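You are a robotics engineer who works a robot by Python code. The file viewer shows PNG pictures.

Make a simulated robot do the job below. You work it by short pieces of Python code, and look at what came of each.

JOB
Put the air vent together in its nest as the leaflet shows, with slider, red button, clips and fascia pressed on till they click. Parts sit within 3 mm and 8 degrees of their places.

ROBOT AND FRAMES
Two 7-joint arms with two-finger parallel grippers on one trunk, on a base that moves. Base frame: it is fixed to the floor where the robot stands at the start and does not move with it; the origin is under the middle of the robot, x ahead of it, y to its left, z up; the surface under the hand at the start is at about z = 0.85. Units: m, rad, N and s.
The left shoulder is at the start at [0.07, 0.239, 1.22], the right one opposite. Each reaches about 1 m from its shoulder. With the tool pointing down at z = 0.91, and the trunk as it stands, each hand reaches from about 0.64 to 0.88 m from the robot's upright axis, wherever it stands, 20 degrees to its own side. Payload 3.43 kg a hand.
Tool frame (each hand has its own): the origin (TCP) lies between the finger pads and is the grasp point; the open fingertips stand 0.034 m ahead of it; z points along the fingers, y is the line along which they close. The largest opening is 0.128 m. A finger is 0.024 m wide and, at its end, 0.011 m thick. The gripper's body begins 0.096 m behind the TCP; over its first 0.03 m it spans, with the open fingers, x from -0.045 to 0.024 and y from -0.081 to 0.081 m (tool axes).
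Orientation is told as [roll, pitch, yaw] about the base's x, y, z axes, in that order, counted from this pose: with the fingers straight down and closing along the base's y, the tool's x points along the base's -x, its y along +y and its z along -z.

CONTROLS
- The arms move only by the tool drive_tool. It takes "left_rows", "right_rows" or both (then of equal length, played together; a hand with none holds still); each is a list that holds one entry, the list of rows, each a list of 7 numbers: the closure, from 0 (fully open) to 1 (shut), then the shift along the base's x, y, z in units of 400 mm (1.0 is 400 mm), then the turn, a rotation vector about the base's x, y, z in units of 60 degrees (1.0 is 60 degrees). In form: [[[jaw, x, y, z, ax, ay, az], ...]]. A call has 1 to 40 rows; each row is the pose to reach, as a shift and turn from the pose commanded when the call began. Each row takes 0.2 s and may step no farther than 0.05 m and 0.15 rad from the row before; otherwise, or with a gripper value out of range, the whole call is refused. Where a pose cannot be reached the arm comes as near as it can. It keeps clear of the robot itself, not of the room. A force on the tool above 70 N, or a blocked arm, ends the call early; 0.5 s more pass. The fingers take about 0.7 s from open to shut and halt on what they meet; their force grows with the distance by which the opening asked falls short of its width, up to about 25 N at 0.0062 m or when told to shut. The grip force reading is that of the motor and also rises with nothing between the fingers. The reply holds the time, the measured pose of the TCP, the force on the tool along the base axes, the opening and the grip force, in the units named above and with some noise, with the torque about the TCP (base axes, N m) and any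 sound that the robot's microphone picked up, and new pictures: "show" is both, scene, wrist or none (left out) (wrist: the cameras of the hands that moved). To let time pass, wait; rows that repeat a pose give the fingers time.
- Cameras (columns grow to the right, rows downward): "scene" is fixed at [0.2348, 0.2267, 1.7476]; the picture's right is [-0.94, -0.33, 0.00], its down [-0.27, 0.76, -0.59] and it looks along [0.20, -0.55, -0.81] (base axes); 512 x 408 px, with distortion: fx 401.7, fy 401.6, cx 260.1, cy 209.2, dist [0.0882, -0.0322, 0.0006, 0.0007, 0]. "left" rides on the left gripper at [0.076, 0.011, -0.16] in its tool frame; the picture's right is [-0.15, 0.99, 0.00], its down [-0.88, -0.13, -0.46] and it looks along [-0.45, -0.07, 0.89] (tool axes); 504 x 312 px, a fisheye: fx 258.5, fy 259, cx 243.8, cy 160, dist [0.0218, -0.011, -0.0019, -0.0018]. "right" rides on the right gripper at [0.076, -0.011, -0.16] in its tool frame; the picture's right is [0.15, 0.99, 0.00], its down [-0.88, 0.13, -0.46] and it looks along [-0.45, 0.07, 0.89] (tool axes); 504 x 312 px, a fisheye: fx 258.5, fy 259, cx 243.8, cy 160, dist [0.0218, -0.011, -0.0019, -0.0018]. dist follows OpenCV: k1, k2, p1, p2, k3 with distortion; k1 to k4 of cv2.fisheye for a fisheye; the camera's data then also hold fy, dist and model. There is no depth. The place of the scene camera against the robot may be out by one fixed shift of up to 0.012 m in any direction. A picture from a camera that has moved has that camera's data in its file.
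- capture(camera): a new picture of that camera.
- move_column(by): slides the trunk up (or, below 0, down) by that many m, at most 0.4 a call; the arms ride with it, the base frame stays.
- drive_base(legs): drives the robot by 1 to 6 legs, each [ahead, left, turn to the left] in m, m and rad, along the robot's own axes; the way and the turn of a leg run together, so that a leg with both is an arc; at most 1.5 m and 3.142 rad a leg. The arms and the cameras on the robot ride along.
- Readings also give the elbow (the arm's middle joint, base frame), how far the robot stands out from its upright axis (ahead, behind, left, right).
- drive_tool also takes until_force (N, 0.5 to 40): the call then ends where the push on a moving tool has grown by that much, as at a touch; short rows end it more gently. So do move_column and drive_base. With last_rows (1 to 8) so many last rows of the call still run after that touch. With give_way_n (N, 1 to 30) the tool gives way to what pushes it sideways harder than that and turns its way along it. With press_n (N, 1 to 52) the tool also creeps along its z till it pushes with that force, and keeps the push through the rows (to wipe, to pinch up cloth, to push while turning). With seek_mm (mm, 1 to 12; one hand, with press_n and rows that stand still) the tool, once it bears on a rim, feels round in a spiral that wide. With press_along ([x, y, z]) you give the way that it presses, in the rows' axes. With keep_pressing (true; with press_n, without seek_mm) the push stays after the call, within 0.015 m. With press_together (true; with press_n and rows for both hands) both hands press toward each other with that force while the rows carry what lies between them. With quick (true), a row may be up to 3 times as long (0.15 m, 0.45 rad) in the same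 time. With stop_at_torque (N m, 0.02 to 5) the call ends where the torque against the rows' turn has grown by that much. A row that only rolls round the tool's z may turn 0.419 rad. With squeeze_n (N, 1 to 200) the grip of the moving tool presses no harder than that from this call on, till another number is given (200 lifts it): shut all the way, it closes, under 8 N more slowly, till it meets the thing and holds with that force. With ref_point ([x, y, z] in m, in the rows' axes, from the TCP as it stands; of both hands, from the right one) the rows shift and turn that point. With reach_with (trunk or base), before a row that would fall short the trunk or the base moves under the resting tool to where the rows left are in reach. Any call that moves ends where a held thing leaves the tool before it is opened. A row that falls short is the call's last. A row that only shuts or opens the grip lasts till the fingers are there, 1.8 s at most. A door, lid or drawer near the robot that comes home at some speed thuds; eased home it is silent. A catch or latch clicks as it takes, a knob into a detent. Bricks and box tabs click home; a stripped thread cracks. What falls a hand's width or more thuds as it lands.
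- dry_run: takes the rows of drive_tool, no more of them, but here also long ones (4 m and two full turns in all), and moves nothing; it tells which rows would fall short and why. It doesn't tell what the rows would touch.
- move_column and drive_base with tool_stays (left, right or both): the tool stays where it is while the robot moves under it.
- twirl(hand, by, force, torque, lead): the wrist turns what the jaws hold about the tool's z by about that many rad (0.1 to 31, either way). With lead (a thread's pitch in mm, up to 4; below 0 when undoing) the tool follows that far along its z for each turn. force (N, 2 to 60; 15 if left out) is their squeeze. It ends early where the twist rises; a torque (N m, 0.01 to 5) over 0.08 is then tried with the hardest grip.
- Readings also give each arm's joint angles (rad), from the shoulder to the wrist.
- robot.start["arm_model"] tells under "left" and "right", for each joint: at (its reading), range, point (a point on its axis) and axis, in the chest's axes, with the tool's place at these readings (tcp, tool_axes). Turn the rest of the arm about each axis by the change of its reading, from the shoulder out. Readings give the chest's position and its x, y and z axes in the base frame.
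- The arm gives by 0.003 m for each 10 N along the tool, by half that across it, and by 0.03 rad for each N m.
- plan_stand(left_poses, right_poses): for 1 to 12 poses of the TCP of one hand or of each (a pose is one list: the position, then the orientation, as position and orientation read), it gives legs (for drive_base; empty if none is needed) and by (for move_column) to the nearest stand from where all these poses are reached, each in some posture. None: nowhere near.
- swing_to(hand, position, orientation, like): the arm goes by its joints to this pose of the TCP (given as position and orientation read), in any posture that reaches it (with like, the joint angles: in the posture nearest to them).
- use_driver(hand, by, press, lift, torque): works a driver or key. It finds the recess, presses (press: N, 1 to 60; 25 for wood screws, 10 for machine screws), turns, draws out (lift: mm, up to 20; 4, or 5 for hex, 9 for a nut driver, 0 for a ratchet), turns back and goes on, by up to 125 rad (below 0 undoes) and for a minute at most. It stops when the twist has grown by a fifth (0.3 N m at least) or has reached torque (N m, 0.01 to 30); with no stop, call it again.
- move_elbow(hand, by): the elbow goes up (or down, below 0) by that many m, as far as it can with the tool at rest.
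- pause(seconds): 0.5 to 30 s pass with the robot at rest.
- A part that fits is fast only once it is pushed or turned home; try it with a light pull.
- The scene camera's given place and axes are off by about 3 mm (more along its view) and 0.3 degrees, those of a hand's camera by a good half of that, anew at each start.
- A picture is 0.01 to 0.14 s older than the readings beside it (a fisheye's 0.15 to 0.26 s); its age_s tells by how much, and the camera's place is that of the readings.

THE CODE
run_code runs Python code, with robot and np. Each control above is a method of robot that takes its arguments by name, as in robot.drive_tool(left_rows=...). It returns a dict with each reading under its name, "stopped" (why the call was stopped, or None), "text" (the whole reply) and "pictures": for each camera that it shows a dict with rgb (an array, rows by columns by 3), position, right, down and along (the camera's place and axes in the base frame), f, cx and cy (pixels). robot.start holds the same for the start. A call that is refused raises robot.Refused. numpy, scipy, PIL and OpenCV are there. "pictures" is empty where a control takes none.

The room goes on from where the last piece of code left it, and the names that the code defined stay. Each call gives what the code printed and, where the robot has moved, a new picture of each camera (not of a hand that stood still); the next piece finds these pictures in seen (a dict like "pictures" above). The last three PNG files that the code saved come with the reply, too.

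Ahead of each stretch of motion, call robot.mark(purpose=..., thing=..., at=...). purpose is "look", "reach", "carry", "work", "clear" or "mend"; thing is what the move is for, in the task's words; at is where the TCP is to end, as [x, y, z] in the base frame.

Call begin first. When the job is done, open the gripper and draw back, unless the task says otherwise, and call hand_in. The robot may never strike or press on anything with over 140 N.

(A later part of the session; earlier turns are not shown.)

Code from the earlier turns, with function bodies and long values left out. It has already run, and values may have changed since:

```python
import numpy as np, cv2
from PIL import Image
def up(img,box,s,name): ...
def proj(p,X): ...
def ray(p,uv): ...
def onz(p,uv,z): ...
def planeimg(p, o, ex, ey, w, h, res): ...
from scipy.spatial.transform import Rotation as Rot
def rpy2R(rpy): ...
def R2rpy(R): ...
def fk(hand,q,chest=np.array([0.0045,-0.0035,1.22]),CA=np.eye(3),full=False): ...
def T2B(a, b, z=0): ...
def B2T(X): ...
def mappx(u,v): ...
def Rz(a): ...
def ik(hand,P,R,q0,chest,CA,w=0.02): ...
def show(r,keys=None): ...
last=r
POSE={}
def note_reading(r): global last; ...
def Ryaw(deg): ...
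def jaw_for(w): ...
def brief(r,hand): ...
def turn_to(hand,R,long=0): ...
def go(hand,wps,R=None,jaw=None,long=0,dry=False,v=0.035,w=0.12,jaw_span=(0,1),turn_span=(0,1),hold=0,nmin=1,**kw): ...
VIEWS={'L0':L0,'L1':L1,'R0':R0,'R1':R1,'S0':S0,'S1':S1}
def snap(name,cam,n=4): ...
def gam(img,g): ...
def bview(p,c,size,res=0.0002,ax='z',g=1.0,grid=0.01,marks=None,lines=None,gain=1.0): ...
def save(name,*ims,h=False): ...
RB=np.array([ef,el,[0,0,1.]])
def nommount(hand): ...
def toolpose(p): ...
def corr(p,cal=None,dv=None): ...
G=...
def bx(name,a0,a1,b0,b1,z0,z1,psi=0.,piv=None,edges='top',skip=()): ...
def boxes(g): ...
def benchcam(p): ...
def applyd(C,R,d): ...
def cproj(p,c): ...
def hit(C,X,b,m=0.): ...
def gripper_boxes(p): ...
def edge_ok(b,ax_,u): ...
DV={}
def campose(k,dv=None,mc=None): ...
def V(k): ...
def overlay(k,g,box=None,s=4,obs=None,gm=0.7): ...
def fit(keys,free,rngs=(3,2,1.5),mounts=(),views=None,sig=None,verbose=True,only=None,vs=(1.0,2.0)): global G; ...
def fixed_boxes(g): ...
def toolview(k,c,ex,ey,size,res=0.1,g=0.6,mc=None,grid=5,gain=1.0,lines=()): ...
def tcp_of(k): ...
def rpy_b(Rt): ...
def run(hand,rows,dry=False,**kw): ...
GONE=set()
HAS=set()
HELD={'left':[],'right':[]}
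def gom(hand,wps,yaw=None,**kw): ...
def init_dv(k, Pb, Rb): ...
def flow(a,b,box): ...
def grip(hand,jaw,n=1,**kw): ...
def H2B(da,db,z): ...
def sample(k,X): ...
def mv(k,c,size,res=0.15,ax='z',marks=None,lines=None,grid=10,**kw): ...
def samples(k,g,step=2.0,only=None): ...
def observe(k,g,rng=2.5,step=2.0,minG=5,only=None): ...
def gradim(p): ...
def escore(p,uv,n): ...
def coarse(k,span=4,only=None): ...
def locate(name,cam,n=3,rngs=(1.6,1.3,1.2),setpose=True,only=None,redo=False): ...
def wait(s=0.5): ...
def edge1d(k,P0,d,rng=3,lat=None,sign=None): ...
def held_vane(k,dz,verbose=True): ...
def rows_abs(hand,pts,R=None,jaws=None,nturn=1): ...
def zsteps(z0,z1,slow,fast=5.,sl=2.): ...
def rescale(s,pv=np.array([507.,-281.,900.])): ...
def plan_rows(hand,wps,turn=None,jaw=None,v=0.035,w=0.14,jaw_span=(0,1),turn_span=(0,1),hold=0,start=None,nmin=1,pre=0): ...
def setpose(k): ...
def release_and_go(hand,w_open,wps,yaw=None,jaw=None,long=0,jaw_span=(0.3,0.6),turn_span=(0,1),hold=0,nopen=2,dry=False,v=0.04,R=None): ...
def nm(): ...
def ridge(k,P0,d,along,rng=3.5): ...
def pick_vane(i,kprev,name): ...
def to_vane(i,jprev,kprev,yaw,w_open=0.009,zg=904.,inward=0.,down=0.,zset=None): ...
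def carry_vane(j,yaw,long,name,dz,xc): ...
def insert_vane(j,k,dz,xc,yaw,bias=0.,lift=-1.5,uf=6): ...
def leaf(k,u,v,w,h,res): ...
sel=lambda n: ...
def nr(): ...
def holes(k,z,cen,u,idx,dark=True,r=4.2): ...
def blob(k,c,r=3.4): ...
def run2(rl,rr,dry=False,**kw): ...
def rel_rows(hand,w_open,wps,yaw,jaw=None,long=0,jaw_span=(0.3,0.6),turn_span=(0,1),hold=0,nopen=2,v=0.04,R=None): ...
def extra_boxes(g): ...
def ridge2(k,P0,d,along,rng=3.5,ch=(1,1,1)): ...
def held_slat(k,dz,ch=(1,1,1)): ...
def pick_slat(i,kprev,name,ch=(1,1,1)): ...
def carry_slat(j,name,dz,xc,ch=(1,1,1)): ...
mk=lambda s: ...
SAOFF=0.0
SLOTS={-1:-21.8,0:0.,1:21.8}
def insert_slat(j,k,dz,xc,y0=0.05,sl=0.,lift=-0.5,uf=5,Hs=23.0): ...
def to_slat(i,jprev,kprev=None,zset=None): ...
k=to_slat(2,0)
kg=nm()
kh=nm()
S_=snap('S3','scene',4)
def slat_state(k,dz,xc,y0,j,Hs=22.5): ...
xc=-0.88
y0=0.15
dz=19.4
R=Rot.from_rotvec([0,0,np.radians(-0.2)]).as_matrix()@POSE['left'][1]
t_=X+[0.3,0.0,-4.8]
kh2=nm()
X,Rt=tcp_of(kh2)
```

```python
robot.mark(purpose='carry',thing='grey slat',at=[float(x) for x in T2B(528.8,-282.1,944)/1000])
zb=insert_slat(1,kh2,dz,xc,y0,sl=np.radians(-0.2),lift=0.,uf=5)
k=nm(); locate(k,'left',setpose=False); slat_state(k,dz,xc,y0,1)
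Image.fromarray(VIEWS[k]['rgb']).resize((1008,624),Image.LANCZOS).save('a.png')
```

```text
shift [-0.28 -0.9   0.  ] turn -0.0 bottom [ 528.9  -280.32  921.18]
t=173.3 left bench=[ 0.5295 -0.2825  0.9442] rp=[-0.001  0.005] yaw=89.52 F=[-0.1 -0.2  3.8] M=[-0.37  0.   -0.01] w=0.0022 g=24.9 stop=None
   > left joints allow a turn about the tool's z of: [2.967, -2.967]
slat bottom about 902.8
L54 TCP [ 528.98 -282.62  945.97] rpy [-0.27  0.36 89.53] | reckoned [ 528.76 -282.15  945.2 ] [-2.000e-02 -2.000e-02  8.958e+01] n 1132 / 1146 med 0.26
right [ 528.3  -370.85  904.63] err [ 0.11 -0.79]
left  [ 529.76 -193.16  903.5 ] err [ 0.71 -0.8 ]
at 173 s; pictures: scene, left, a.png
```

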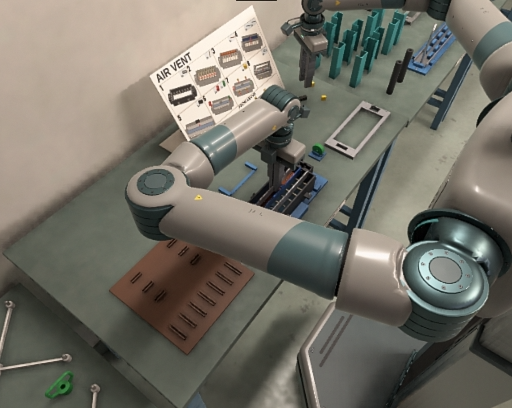

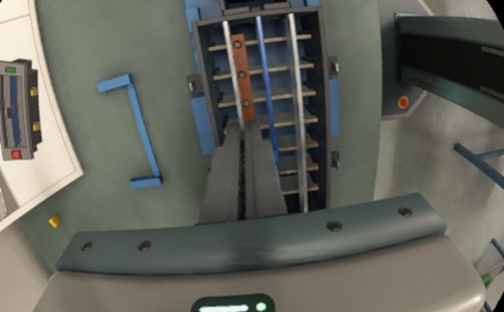

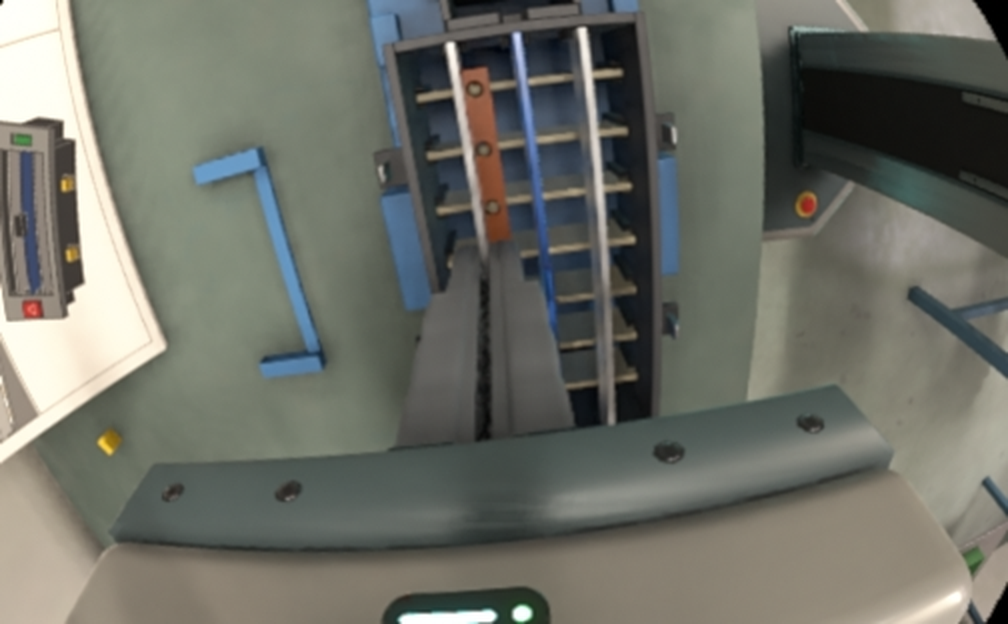

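```python
for k,p in VIEWS.items():
    try:
        if k in DV:
            X,Rt=tcp_of(k); C,R=campose(k)
            print(k,X.round(0),rpy_b(Rt).round(0),'cam',C.round(0),p.get('has'),len(p.get('gone',())))
        else: print(k,'nofit',(B2T(p['position'])*1000).round(0))
    except Exception as e: print(k,'err',e)
```

```text
L0 [ 586.   75. 1147.] [ 0.  0. 17.] cam [ 512.   63. 1305.] None 0
L1 [ 625. -380. 1146.] [0. 0. 0.] cam [ 550. -370. 1304.] None 0
R0 [ 499. -334. 1213.] [ 0.  0. 17.] cam [ 432. -366. 1373.] None 0
R1 [ 421. -745. 1214.] [0. 0. 0.] cam [ 348. -756. 1374.] None 0
S0 nofit [ 158.  286. 1748.]
S1 nofit [ 158.  286. 1748.]
L2 [ 548. -283. 1001.] [0. 0. 0.] cam [ 473. -272. 1159.] None 0
L3 [484. -49. 958.] [-0.  0.  0.] cam [ 409.  -38. 1116.] None 0
L4 [488. -48. 908.] [ 0.  0. -0.] cam [ 414.  -37. 1066.] () 0
L5 [488. -48. 905.] [ 0. -0. -0.] cam [ 412.  -38. 1062.] () 1
L6 [ 507. -279.  974.] [ 0.  0. -0.] cam [ 432. -268. 1132.] () 1
L7 [ 506. -280.  974.] [-0. -0. -0.] cam [ 431. -268. 1131.] () 1
L8 [ 507. -282.  912.] [-0. -0. -0.] cam [ 431. -270. 1070.] () 1
L9 [489. -17. 905.] [ 0.  0. -0.] cam [ 414.   -6. 1063.] () 1
L10 [489. -16. 903.] [0. 0. 0.] cam [ 414.   -6. 1061.] ('p0',) 2
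L11 [ 509. -304.  973.] [  0.   0. 180.] cam [ 583. -314. 1131.] ('p0',) 2
L12 [ 506. -306.  911.] [  0.  -0. 180.] cam [ 581. -317. 1069.] ('p0',) 2
L13 [488.  16. 905.] [ -0.  -0. 179.] cam [ 564.    3. 1062.] ('p0', 'p-1') 2
L14 [488.  16. 903.] [ -0.  -0. 179.] cam [ 564.    3. 1061.] ('p0', 'p-1') 3
L15 [ 506. -328.  973.] [-0. -0.  0.] cam [ 431. -316. 1130.] ('p0', 'p-1') 3
L16 [ 507. -329.  912.] [-0.  0. -0.] cam [ 433. -317. 1070.] ('p0', 'p-1') 3
L17 [489.  48. 908.] [ 0.  0. -1.] cam [ 415.   59. 1066.] ('p0', 'p-1', 'p-2') 3
L18 [489.  48. 908.] [ 0.  0. -0.] cam [ 415.   58. 1066.] ('p0', 'p-1', 'p-2') 4
L19 [ 506. -354.  977.] [-0. -0. -0.] cam [ 431. -342. 1135.] ('p0', 'p-1', 'p-2') 4
L20 [ 507. -353.  917.] [-0. -0. -0.] cam [ 431. -342. 1075.] ('p0', 'p-1', 'p-2') 4
L21 [489.  82. 902.] [-0.  0. -0.] cam [ 415.   95. 1060.] ('p0', 'p-1', 'p-2', 'p-3') 4
L22 [489.  80. 903.] [ 0.  0. -0.] cam [ 414.   91. 1061.] ('p0', 'p-1', 'p-2', 'p-3') 5
L23 [ 508. -260.  972.] [ 0.  0. -0.] cam [ 433. -249. 1130.] ('p0', 'p-1', 'p-2', 'p-3') 5
L24 [ 507. -257.  935.] [-0.  0. -0.] cam [ 433. -245. 1093.] ('p0', 'p-1', 'p-2', 'p-3') 5
L25 [ 507. -257.  914.] [ 0.  0. -0.] cam [ 433. -246. 1072.] ('p0', 'p-1', 'p-2', 'p-3') 5
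L26 [488. 146. 906.] [-0. -0. -0.] cam [ 413.  158. 1064.] ('p-2', 'p-3', 'p-1', 'p1', 'p0') 5
L27 [487. 144. 908.] [ 0. -0. -0.] cam [ 411.  155. 1066.] ('p-2', 'p-3', 'p-1', 'p1', 'p0') 6
L28 [ 510. -212.  976.] [-0.  0. -0.] cam [ 435. -200. 1134.] ('p-2', 'p-3', 'p-1', 'p1', 'p0') 6
L29 [ 507. -209.  970.] [-0.  0. -0.] cam [ 432. -197. 1128.] ('p-2', 'p-3', 'p-1', 'p1', 'p0') 6
L30 [ 506. -209.  938.] [-0. -0. -0.] cam [ 431. -198. 1095.] ('p-2', 'p-3', 'p-1', 'p1', 'p0') 6
L31 [ 506. -210.  916.] [-0.  0. -0.] cam [ 432. -197. 1074.] ('p-2', 'p-3', 'p-1', 'p1', 'p0') 6
L32 [489. 113. 905.] [ 0. -0. -0.] cam [ 413.  125. 1062.] ('p-2', 'p-3', 'p-1', 'p1', 'p0', 'p3') 6
L33 [488. 114. 905.] [-0. -0. -0.] cam [ 413.  126. 1063.] ('p-2', 'p-3', 'p-1', 'p1', 'p0', 'p3') 7
L34 [ 509. -235.  974.] [  -0.   -1. -180.] cam [ 586. -246. 1131.] ('p-2', 'p-3', 'p-1', 'p1', 'p0', 'p3') 7
L35 [ 508. -233.  915.] [ -0.  -1. 180.] cam [ 584. -245. 1072.] ('p-2', 'p-3', 'p-1', 'p1', 'p0', 'p3') 7
L36 [577.  46. 942.] [ 0.  0. 90.] cam [ 566.  -29. 1100.] ('p2', 'p-2', 'p-3', 'p-1', 'p1', 'p0', 'p3') 7
R2 [ 632. -566.  974.] [ -0.   0. -77.] cam [ 606. -497. 1135.] ('p2', 'p-2', 'p-3', 'p-1', 'p1', 'p0', 'p3') 7
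R3 [ 630. -566.  887.] [ -0.   0. -77.] cam [ 604. -497. 1047.] ('p2', 'p-2', 'p-3', 'p-1', 'p1', 'p0', 'p3') 7
R4 [ 631. -566.  887.] [  0.   0. -77.] cam [ 604. -497. 1047.] ('p2', 'p-2', 'p-3', 'p-1', 'p1', 'p0', 'p3') 7
R5 [ 524. -283.  942.] [ -0.  -0. -90.] cam [ 514. -210. 1102.] ('p2', 'p-2', 'p-3', 'p-1', 'p1', 'p0', 'p3') 8
R6 [ 525. -281.  930.] [ -0.  -0. -90.] cam [ 516. -207. 1090.] ('p2', 'p-2', 'p-3', 'p-1', 'p1', 'p0', 'p3') 8
R7 [ 697. -684.  954.] [   0.   -0. -122.] cam [ 728. -616. 1114.] ('p2', 'p-2', 'p-3', 'p-1', 'p1', 'p0', 'p3') 8
L37 [579.  46. 899.] [ 0.  0. 90.] cam [ 568.  -29. 1057.] ('p2', 'p-2', 'p-3', 'p-1', 'p1', 'p0', 'p3') 8
L38 [579.  46. 901.] [ 1.  0. 90.] cam [ 569.  -29. 1060.] ('p2', 'plink', 'p-2', 'p-3', 'p-1', 'p1', 'p0', 'p3') 8
L39 [ 486. -280.  969.] [-0.  0. 90.] cam [ 474. -355. 1127.] ('p2', 'plink', 'p-2', 'p-3', 'p-1', 'p1', 'p0', 'p3') 9
L40 [ 485. -282.  947.] [-0.  0. 90.] cam [ 472. -356. 1105.] ('p2', 'plink', 'p-2', 'p-3', 'p-1', 'p1', 'p0', 'p3') 9
L41 [ 485. -281.  946.] [-0.  0. 90.] cam [ 473. -356. 1104.] ('p2', 'plink', 'p-2', 'p-3', 'p-1', 'p1', 'p0', 'p3') 9
L42 [616.  47. 900.] [-0. -0. 90.] cam [ 604.  -29. 1058.] ('q-1', 'p2', 'plink', 'p-2', 'p-3', 'p-1', 'p1', 'p0', 'p3') 9
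L43 [619.  46. 898.] [-0. -0. 90.] cam [ 607.  -29. 1055.] ('q-1', 'p2', 'plink', 'p-2', 'p-3', 'p-1', 'p1', 'p0', 'p3') 9
L44 [ 508. -281.  967.] [-0. -0. 90.] cam [ 497. -356. 1125.] ('q-1', 'p2', 'plink', 'p-2', 'p-3', 'p-1', 'p1', 'p0', 'p3') 10
L45 [ 507. -280.  958.] [-0. -0. 90.] cam [ 495. -355. 1116.] ('q-1', 'p2', 'plink', 'p-2', 'p-3', 'p-1', 'p1', 'p0', 'p3') 10
L46 [ 507. -281.  955.] [-0. -1. 90.] cam [ 495. -357. 1112.] ('q-1', 'p2', 'plink', 'p-2', 'p-3', 'p-1', 'p1', 'p0', 'p3') 10
L47 [ 507. -280.  959.] [ 0. -0. 90.] cam [ 496. -356. 1117.] ('q-1', 'p2', 'plink', 'p-2', 'p-3', 'p-1', 'p1', 'p0', 'p3') 10
S2 nofit [ 158.  286. 1748.]
L48 [ 507. -282.  959.] [ 0. -0. 90.] cam [ 495. -358. 1117.] ('q-1', 'p2', 'plink', 'p-2', 'p-3', 'p-1', 'p1', 'p0', 'p3') 10
L49 [ 507. -281.  947.] [ 0.  1. 89.] cam [ 495. -354. 1105.] ('q-1', 'p2', 'plink', 'p-2', 'p-3', 'p-1', 'p1', 'p0', 'p3') 10
L50 [658.  46. 899.] [-0.  0. 89.] cam [ 645.  -28. 1057.] ('q-1', 'p2', 'plink', 'p-2', 'p-3', 'p-1', 'p1', 'p0', 'p3', 'q0') 10
L51 [658.  45. 898.] [-0.  0. 89.] cam [ 646.  -29. 1057.] ('q-1', 'p2', 'plink', 'p-2', 'p-3', 'p-1', 'p1', 'p0', 'p3', 'q0') 10
L52 [ 528. -282.  969.] [-0.  0. 90.] cam [ 517. -357. 1127.] ('q-1', 'p2', 'plink', 'p-2', 'p-3', 'p-1', 'p1', 'p0', 'p3', 'q0') 11
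S3 nofit [ 158.  286. 1748.]
L53 [ 529. -281.  964.] [-0. -0. 90.] cam [ 518. -356. 1121.] ('q-1', 'p2', 'plink', 'p-2', 'p-3', 'p-1', 'p1', 'p0', 'p3', 'q0') 11
L54 [ 529. -283.  946.] [-0.  0. 90.] cam [ 517. -357. 1104.] ('q-1', 'p2', 'plink', 'p-2', 'p-3', 'p-1', 'p1', 'p0', 'p3', 'q0') 11
at 173 s; pictures: none, as the robot has not moved
```

```python
ims=[]
for k in ['L16','L20','L25','L31']:
    row=[]
    for sb in (1,-1):
        row.append(mv(k,H2B(-53,sb*45,888),(44,44),0.14,'z',g=0.6,grid=5))
    ims.append(np.vstack(row))
save('a.png',*ims,h=True)
ims=[]
for k in ['L41','L54','R6','R5']:
    row=[]
    for sa in (1,-1):
        row.append(mv(k,H2B(sa*53,-45 if k[0]=='L' else 45,888),(44,44),0.14,'z',g=0.6,grid=5))
    ims.append(np.vstack(row))
save('b.png',*ims,h=True)
```

```text
at 173 s; pictures: a.png, b.png
```

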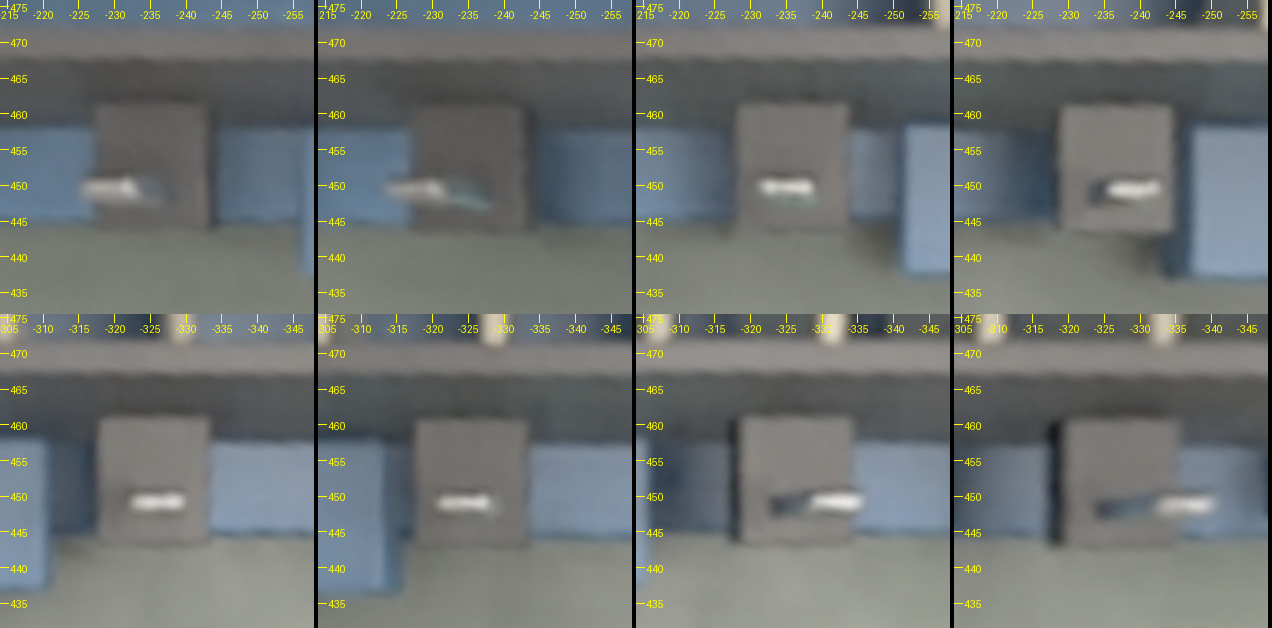

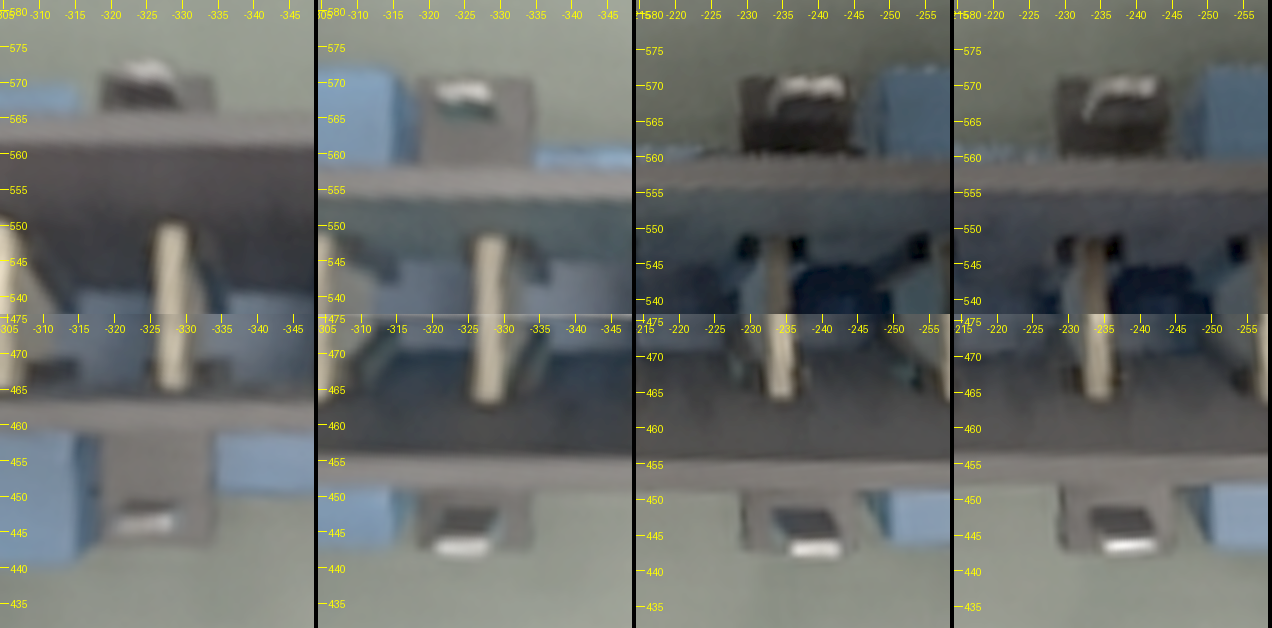

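```python
def bright_blob(k,c,size=(14,10),res=0.1,frac=0.55):
    im=mv(k,c,size,res,'z',grid=0).astype(float).mean(2)
    lo=np.percentile(im,50); hi=im.max(); thr=lo+(hi-lo)*frac
    from scipy import ndimage as ndi
    lab,n=ndi.label(im>thr); l=lab[np.unravel_index(im.argmax(),im.shape)]
    m=lab==l; w=(im-thr)*m; yy,xx=np.mgrid[:im.shape[0],:im.shape[1]]
    ys,xs=np.nonzero(m)
    cx=(xs.min()+xs.max())/2*0.5+0.5*(w*xx).sum()/w.sum(); cy=(w*yy).sum()/w.sum()
    X=np.array([c[0]-((cy+.5)*res-size[1]/2),c[1]-((cx+.5)*res-size[0]/2),c[2]])
    return X,(xs.max()-xs.min()+1)*res,(ys.max()-ys.min()+1)*res,hi-lo
def tri_pts(obs):
    A=np.zeros((3,3)); b=np.zeros(3); L=[]
    for k,X in obs:
        C,_=campose(k); d=(X-C)/np.linalg.norm(X-C); M=np.eye(3)-np.outer(d,d); A+=M; b+=M@C; L.append((k,C,d))
    P_=np.linalg.solve(A,b)
    return P_,{k:((C+d*(P_[2]-C[2])/d[2])-P_)[:2].round(2) for k,C,d in L}
BL_={}
for (sa,sb),ks in {(-1,1):['L8','L16','L20','L25','L24','L31','L30','R5','R6'],(-1,-1):['L8','L16','L20','L25','L31','L41','L49','L54','L47'],(1,1):['L12','L35','L34','L11','R5','R6'],(1,-1):['L12','L35','L34','L11','L54','L53','L49','L47']}.items():
    c=H2B(sa*58.5,sb*45,899); obs=[]
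    for k in ks:
        X,l,w,ct=bright_blob(k,c); print('  ',k,X.round(2),round(l,1),round(w,1),round(ct))
        if 5<l<9 and ct>30: obs.append((k,X))
    P_,res=tri_pts(obs); BL_[(sa,sb)]=P_
    print((sa,sb),P_.round(2),'rel',(P_-H2B(sa*58.5,sb*45,0)).round(2),res)
```

```text
L8 [ 448.68 -235.83  899.  ] 6.3 1.7 95
   L16 [ 448.67 -235.25  899.  ] 6.3 2.0 96
   L20 [ 448.4  -235.03  899.  ] 6.9 1.9 68
   L25 [ 448.78 -235.94  899.  ] 6.2 1.5 120
   L24 [ 448.8  -236.36  899.  ] 5.8 1.5 91
   L31 [ 448.4  -236.54  899.  ] 5.9 1.6 108
   L30 [ 448.76 -236.74  899.  ] 5.9 1.9 128
   R5 [ 447.22 -236.6   899.  ] 5.5 1.3 164
   R6 [ 447.06 -237.11  899.  ] 5.8 1.6 130
(-1, 1) [ 448.33 -236.34  901.58] rel [-2.1000e-01 -5.1000e-01  9.0158e+02] {'L8': array([ 0.08, -0.01]), 'L16': array([ 0.1 , -0.15]), 'L20': array([-0.18, -0.26]), 'L25': array([0.21, 0.25]), 'L24': array([ 0.26, -0.13]), 'L31': array([-0.17,  0.38]), 'L30': array([0.2, 0.1]), 'R5': array([-0.26,  0.08]), 'R6': array([-0.34, -0.36])}
   L8 [ 448.21 -326.6   899.  ] 5.8 1.7 116
   L16 [ 448.27 -325.73  899.  ] 6.0 1.6 111
   L20 [ 448.11 -325.85  899.  ] 6.0 1.4 116
   L25 [ 448.31 -327.25  899.  ] 5.7 1.6 132
   L31 [ 447.86 -328.89  899.  ] 5.8 1.6 112
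   L41 [ 447.69 -327.46  899.  ] 4.8 1.9 65
   L49 [ 447.09 -324.85  899.  ] 5.6 1.8 64
   L54 [ 446.59 -325.75  899.  ] 6.5 2.1 103
   L47 [ 447.23 -325.79  899.  ] 6.4 1.8 94
(-1, -1) [ 447.85 -325.87  902.33] rel [-2.6000e-01 -5.0000e-02  9.0233e+02] {'L8': array([0.02, 0.38]), 'L16': array([0.13, 0.32]), 'L20': array([-0.06, -0.28]), 'L25': array([0.16, 0.19]), 'L31': array([-0.29, -0.51]), 'L49': array([0.03, 0.55]), 'L54': array([-0.12, -0.38]), 'L47': array([ 0.13, -0.37])}
   L12 [ 565.45 -236.4   899.  ] 7.5 2.8 70
   L35 [ 565.49 -237.21  899.  ] 5.8 1.7 111
   L34 [ 565.37 -237.4   899.  ] 5.5 2.2 116
   L11 [ 566.14 -236.32  899.  ] 5.5 2.3 79
   R5 [ 567.2  -237.39  899.  ] 7.1 2.3 75
   R6 [ 567.28 -237.64  899.  ] 7.1 1.8 110
(1, 1) [ 566.06 -237.34  901.98] rel [ 5.3000e-01 -9.5000e-01  9.0198e+02] {'L12': array([-0.33, -0.47]), 'L35': array([-0.25, -0.  ]), 'L34': array([-0.43, -0.17]), 'L11': array([0.3 , 0.02]), 'R5': array([0.35, 0.35]), 'R6': array([0.41, 0.19])}
   L12 [ 564.74 -327.55  899.  ] 6.0 1.6 140
   L35 [ 564.88 -327.81  899.  ] 5.8 1.8 130
   L34 [ 565.   -327.79  899.  ] 5.3 2.1 94
   L11 [ 565.45 -326.74  899.  ] 5.6 2.1 73
   L54 [ 566.28 -326.98  899.  ] 5.7 1.9 94
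   L53 [ 565.9  -327.41  899.  ] 5.0 2.2 105
   L49 [ 566.41 -327.21  899.  ] 6.1 1.7 92
   L47 [ 566.34 -327.09  899.  ] 4.6 2.0 104
(1, -1) [ 565.38 -327.12  901.16] rel [ 2.7000e-01 -7.3000e-01  9.0116e+02] {'L12': array([-0.42, -0.29]), 'L35': array([-0.26,  0.34]), 'L34': array([-0.18,  0.09]), 'L11': array([0.24, 0.49]), 'L54': array([ 0.38, -0.18]), 'L49': array([ 0.29, -0.38])}
at 173 s; pictures: none, as the robot has not moved
```

```python
k=nr(); p=snap(k,'right',8); p['dr']=POSE['right']; p['gone']=tuple(GONE); p['has']=tuple(HAS); p['held']=[]
print(k); kS=k
Image.fromarray(gam(p['rgb'],0.7).astype(np.uint8)).resize((1512,936),Image.LANCZOS).save('a.png')
```

```text
R8
at 173 s; pictures: a.png
```

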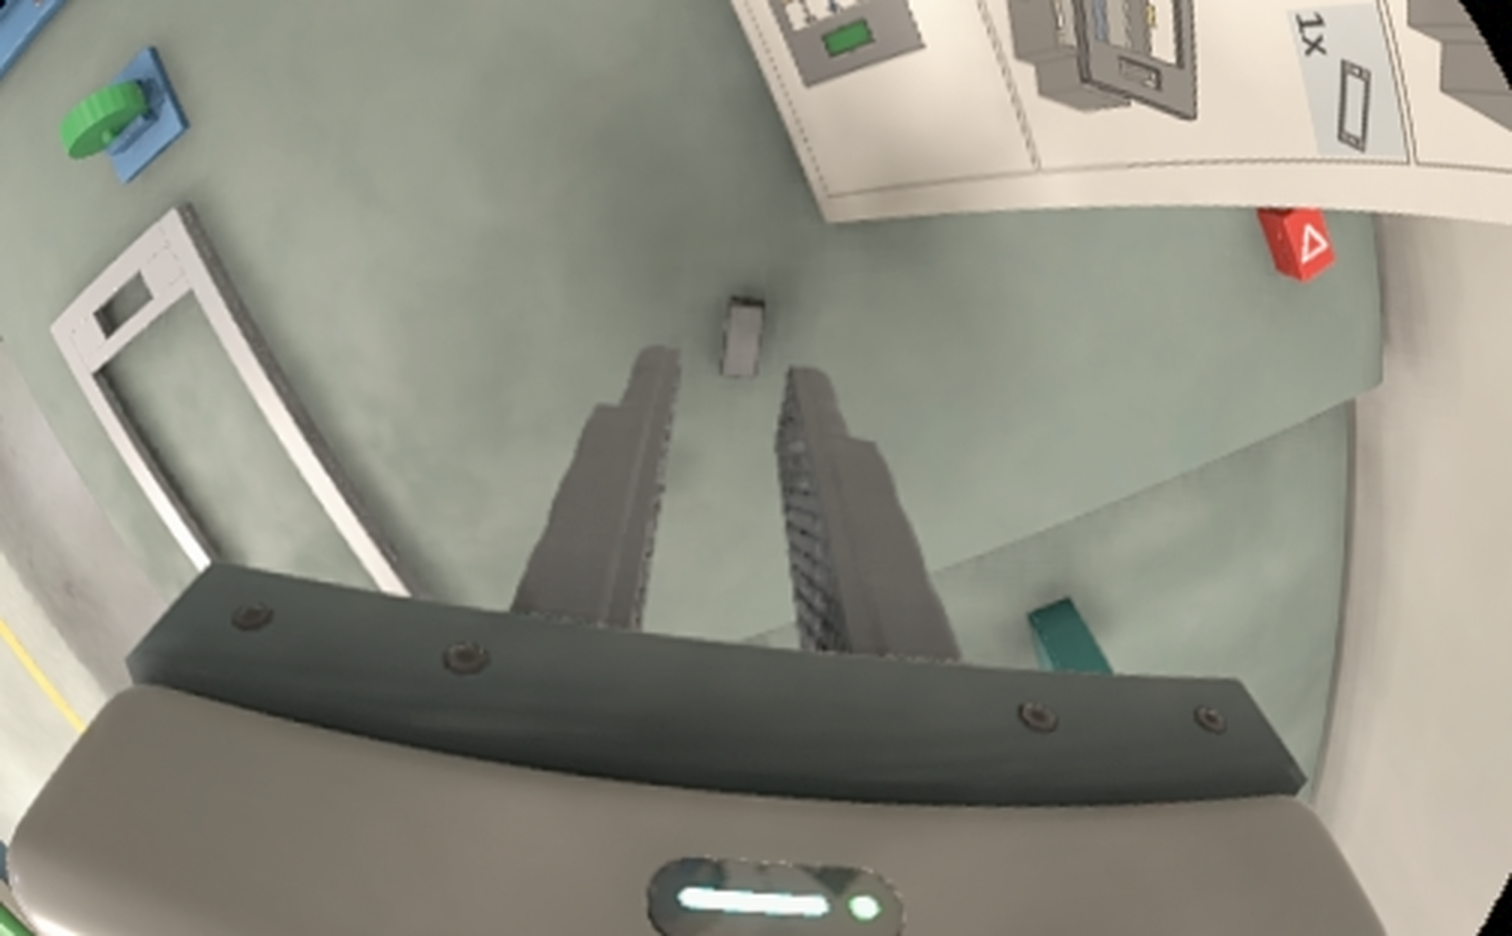

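```python
DV['R8']=DV['R7'].copy()
ims=[mv(k,(698,-686,864),(50,50),0.125,'z',g=0.6,grid=5) for k in ['R8','R1','L1']]
save('a.png',*ims,h=True)
ims=[mv(k,(914,-727,872),(70,70),0.15,'z',g=0.8,grid=10) for k in ['R8','R1','S1']]
save('b.png',*ims,h=True)
up(gam(VIEWS['R8']['rgb'],0.7).astype(np.uint8),(405,55,465,105),14,'c.png')
```

```text
at 173 s; pictures: a.png, b.png, c.png
```

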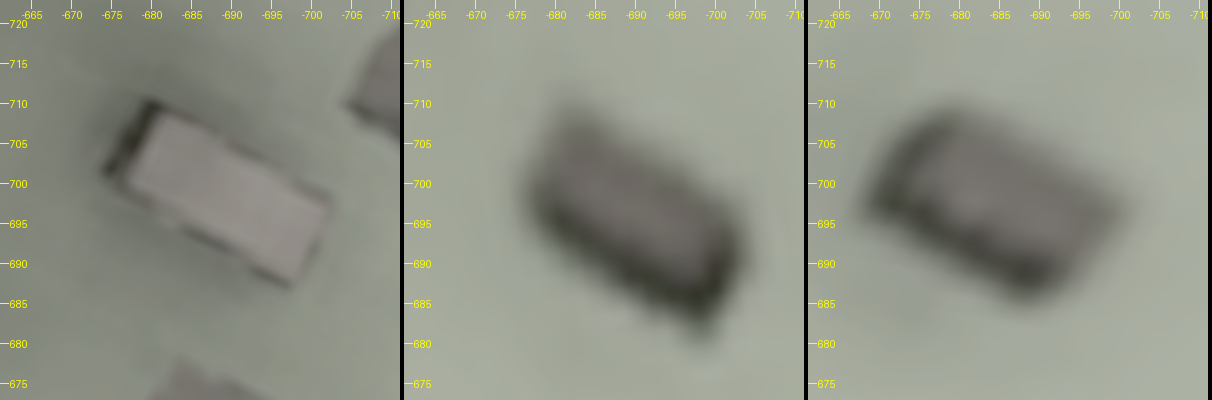

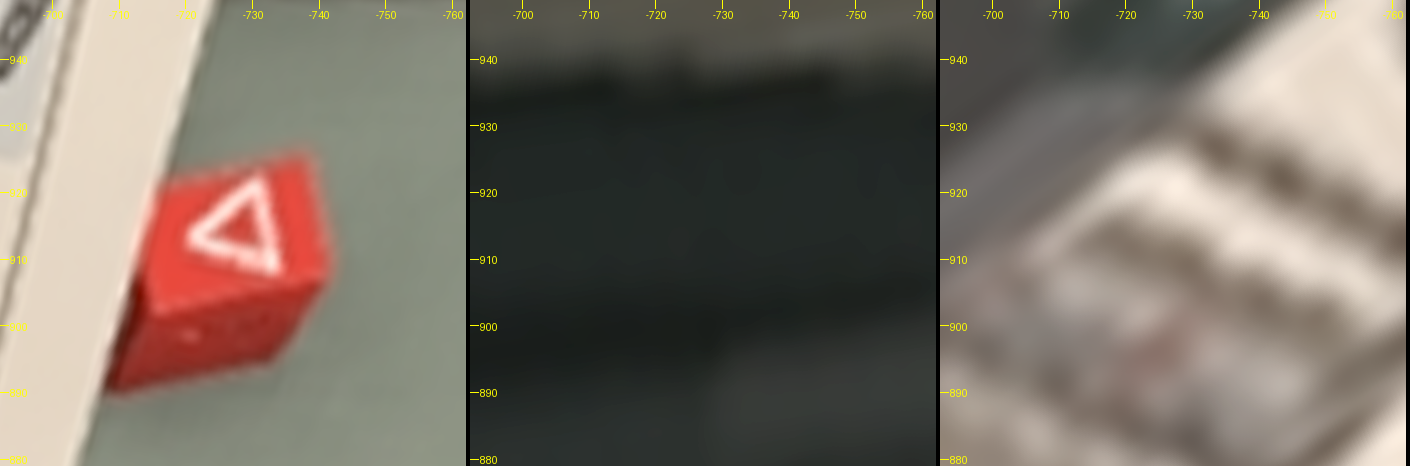

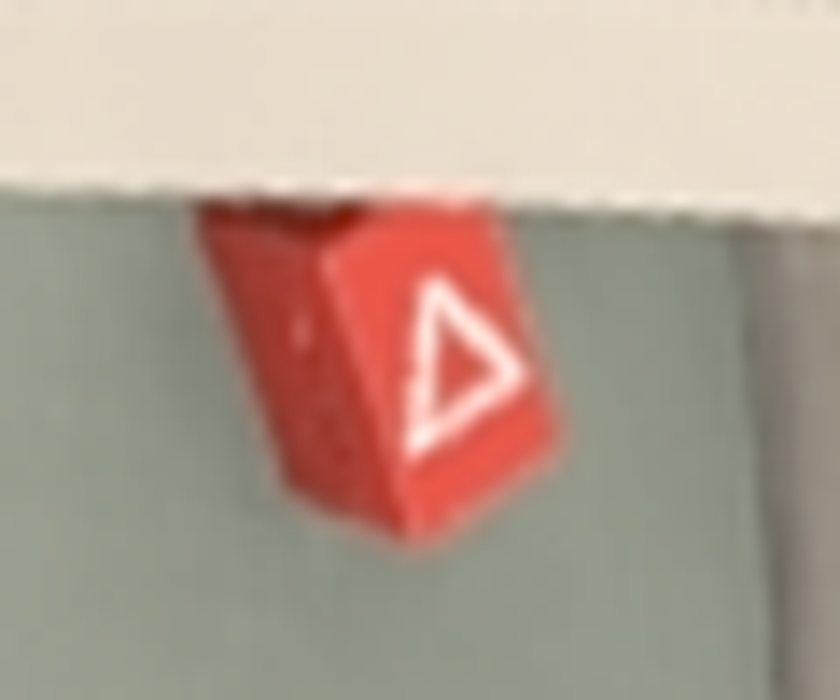

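```python
ims=[mv(k,(739,-136,864),(44,44),0.18,'z',g=0.7,grid=5) for k in ['L54','L51','L36','L2','S1']]
ims2=[mv(k,(844,-174,864),(44,44),0.18,'z',g=0.7,grid=5) for k in ['L0','L51','L36','L2','S1']]
save('a.png',np.hstack(ims),np.hstack(ims2))
ims=[mv(k,(644,-730,864),(44,44),0.18,'z',g=0.7,grid=5) for k in ['R1','R2','R3','L1','S1']]
ims2=[mv(k,(714,-768,864),(44,44),0.18,'z',g=0.7,grid=5) for k in ['R1','R2','R3','L1','S1']]
save('b.png',np.hstack(ims),np.hstack(ims2))
```

```text
at 173 s; pictures: a.png, b.png
```

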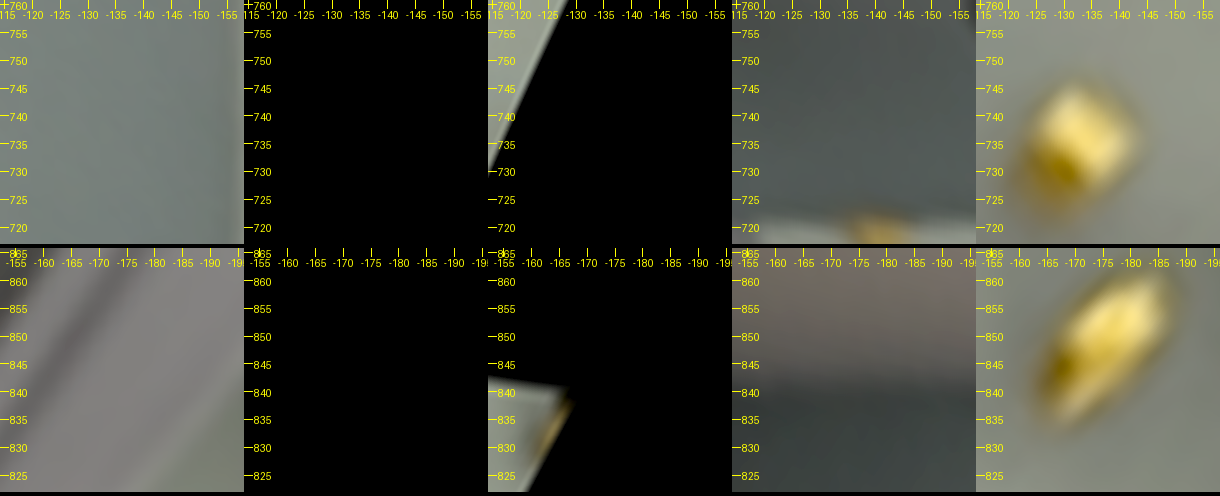

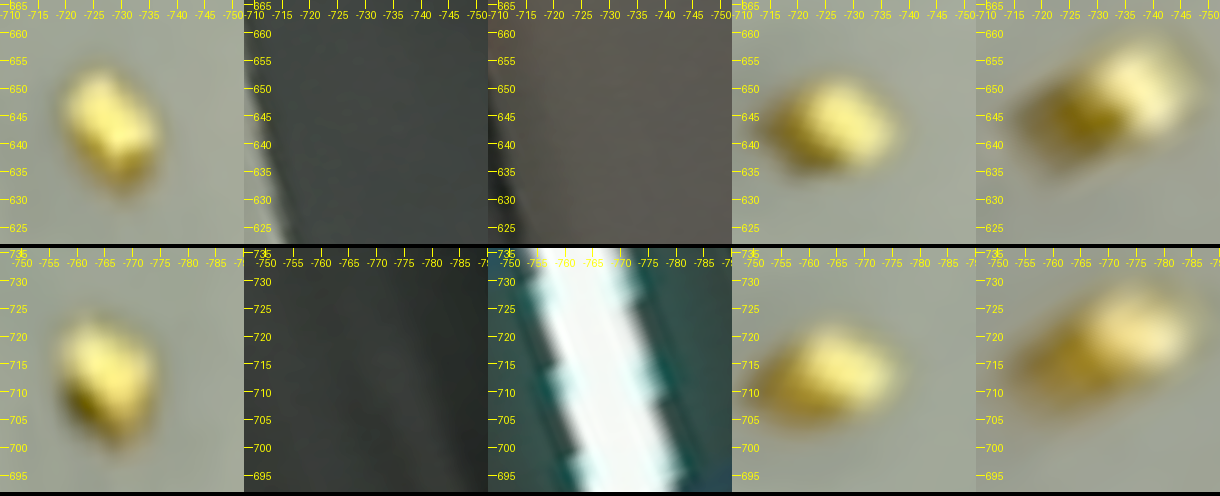

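```python
print(B2T(onz(V('L54'),(55,220),0.860))*1000)
def vis(X):
    out=[]
    for k,p in VIEWS.items():
        try: q=V(k)
        except: q=p
        uv=np.ravel(proj(q,T2B(*X)/1000))
        h,w=p['rgb'].shape[:2]
        if 3<uv[0]<w-3 and 3<uv[1]<h-3:
            c=p['rgb'][int(uv[1])-3:int(uv[1])+4,int(uv[0])-3:int(uv[0])+4].reshape(-1,3).astype(float)
            yel=((c[:,0]+c[:,1])/2-c[:,2]).max()
            if yel>50: out.append((k,int(np.linalg.norm(B2T(q['position'])*1000-X)),int(yel)))
    return out
for X in [(739,-136,860),(844,-174,860),(644,-730,860),(714,-768,860)]: print(X,vis(np.array(X,float)))
```

```text
[ 841.73711967 -177.11879871  860.        ]
(739, -136, 860) [('L0', 537, 141), ('L1', 536, 145), ('R0', 640, 131), ('R1', 895, 110), ('S0', 1141, 120), ('S1', 1141, 132), ('R5', 338, 175), ('R6', 327, 170), ('L39', 435, 111), ('L44', 421, 65), ('L52', 411, 51)]
(844, -174, 860) [('S1', 1212, 139), ('R5', 411, 155), ('R6', 401, 154), ('L39', 490, 147), ('L40', 481, 141), ('L41', 480, 142), ('L44', 473, 145), ('L45', 468, 138), ('L46', 468, 145), ('L47', 469, 144), ('L48', 470, 143), ('L49', 462, 148), ('L52', 459, 143), ('L53', 456, 144), ('L54', 447, 159)]
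(644, -730, 860) [('L1', 579, 127), ('R0', 663, 121), ('R1', 593, 138), ('S0', 1433, 103), ('S1', 1433, 100), ('L2', 573, 114), ('L6', 576, 116), ('L7', 576, 116), ('L8', 548, 106), ('L15', 538, 114), ('L16', 509, 111), ('L19', 521, 116), ('L20', 492, 118), ('L23', 590, 111), ('L24', 578, 105), ('L28', 632, 115), ('L29', 632, 100), ('S2', 1433, 104), ('S3', 1433, 105)]
(714, -768, 860) [('L1', 618, 126), ('R0', 709, 141), ('R1', 631, 138), ('S0', 1485, 118), ('S1', 1485, 108), ('L2', 627, 116), ('L6', 635, 107), ('L7', 635, 118), ('L8', 610, 107), ('L15', 597, 117), ('L16', 571, 111), ('L19', 580, 124), ('L20', 554, 116), ('L23', 649, 105), ('L24', 638, 107), ('L25', 629, 111), ('L28', 689, 115), ('L29', 690, 102), ('L30', 678, 106), ('L31', 671, 102), ('S2', 1485, 74), ('S3', 1485, 73)]
at 173 s; pictures: none, as the robot has not moved
```

```python
ims=[mv(k,(739,-136,865),(44,44),0.18,'z',g=0.9,grid=5) for k in ['R6','R5','L0','L1','R0']]
ims2=[mv(k,(844,-174,865),(44,44),0.18,'z',g=0.9,grid=5) for k in ['R6','R5','L54','L40','S1']]
save('a.png',np.hstack(ims),np.hstack(ims2))
```

```text
at 173 s; pictures: a.png
```

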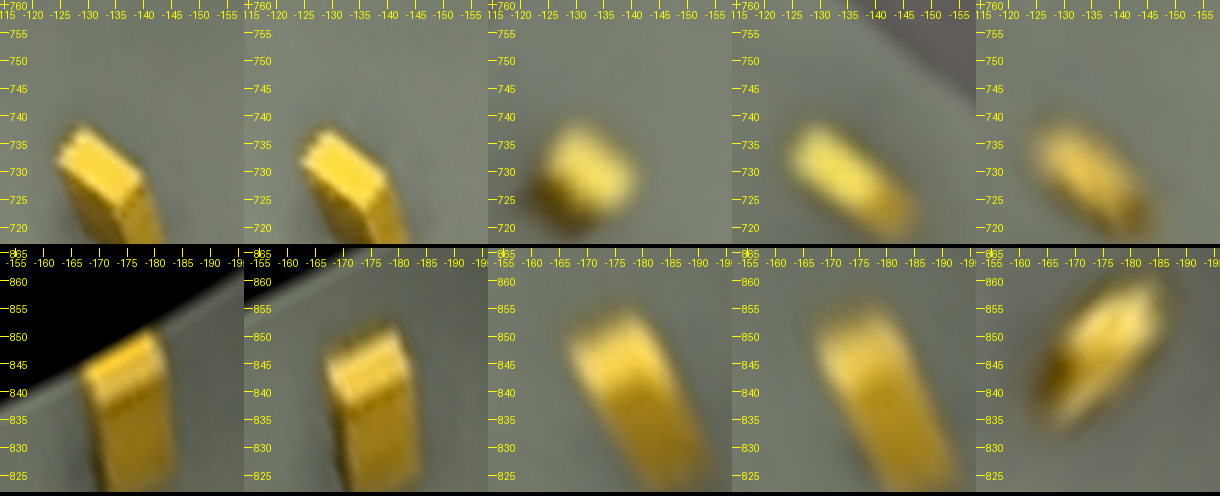

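```python
p=VIEWS['R8']; t,R=nommount('right'); print(t,R.round(2))
P_,R_=p['tcp'],p['Rt']
for uv in [(212,565),(1240,680),(130,660),(1305,780),(135,686),(1298,797),(10,860)]:
    d=R_.T@ray(p,(uv[0]/3-.33,uv[1]/3-.33))[0]; C=t*1000
    print(uv,'x=24:',(C+d*(24-C[0])/d[0]).round(1),' z=-96:',(C+d*(-96-C[2])/d[2]).round(1))
s=snap('S4','scene',4)
Image.fromarray(s['rgb']).resize((1536,1224),Image.LANCZOS).save('a.png')
Image.fromarray(gam(VIEWS['R1']['rgb'],0.7).astype(np.uint8)).resize((1512,936),Image.LANCZOS).save('b.png')
Image.fromarray(gam(VIEWS['R6']['rgb'],0.7).astype(np.uint8)).resize((1512,936),Image.LANCZOS).save('c.png')
```

```text
[ 0.0763 -0.0113 -0.1597] [[ 0.15 -0.88 -0.45]
 [ 0.99  0.13  0.07]
 [-0.   -0.46  0.89]]
(212, 565) x=24: [ 24.  -64.9 -95.6]  z=-96: [ 24.3 -64.6 -96. ]
(1240, 680) x=24: [ 24.   64.6 -95.1]  z=-96: [ 24.8  63.5 -96. ]
(130, 660) x=24: [  24.   -64.8 -113.5]  z=-96: [  4.2 -85.1 -96. ]
(1305, 780) x=24: [  24.    64.1 -113.8]  z=-96: [  3.7  93.3 -96. ]
(135, 686) x=24: [  24.   -61.9 -116.6]  z=-96: [ -1.1 -86.2 -96. ]
(1298, 797) x=24: [  24.    61.  -116.3]  z=-96: [ -0.5  94.9 -96. ]
(10, 860) x=24: [  24.   -62.1 -139.8]  z=-96: [ -90.9 -173.7  -96. ]
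at 173 s; pictures: a.png, b.png, c.png
```

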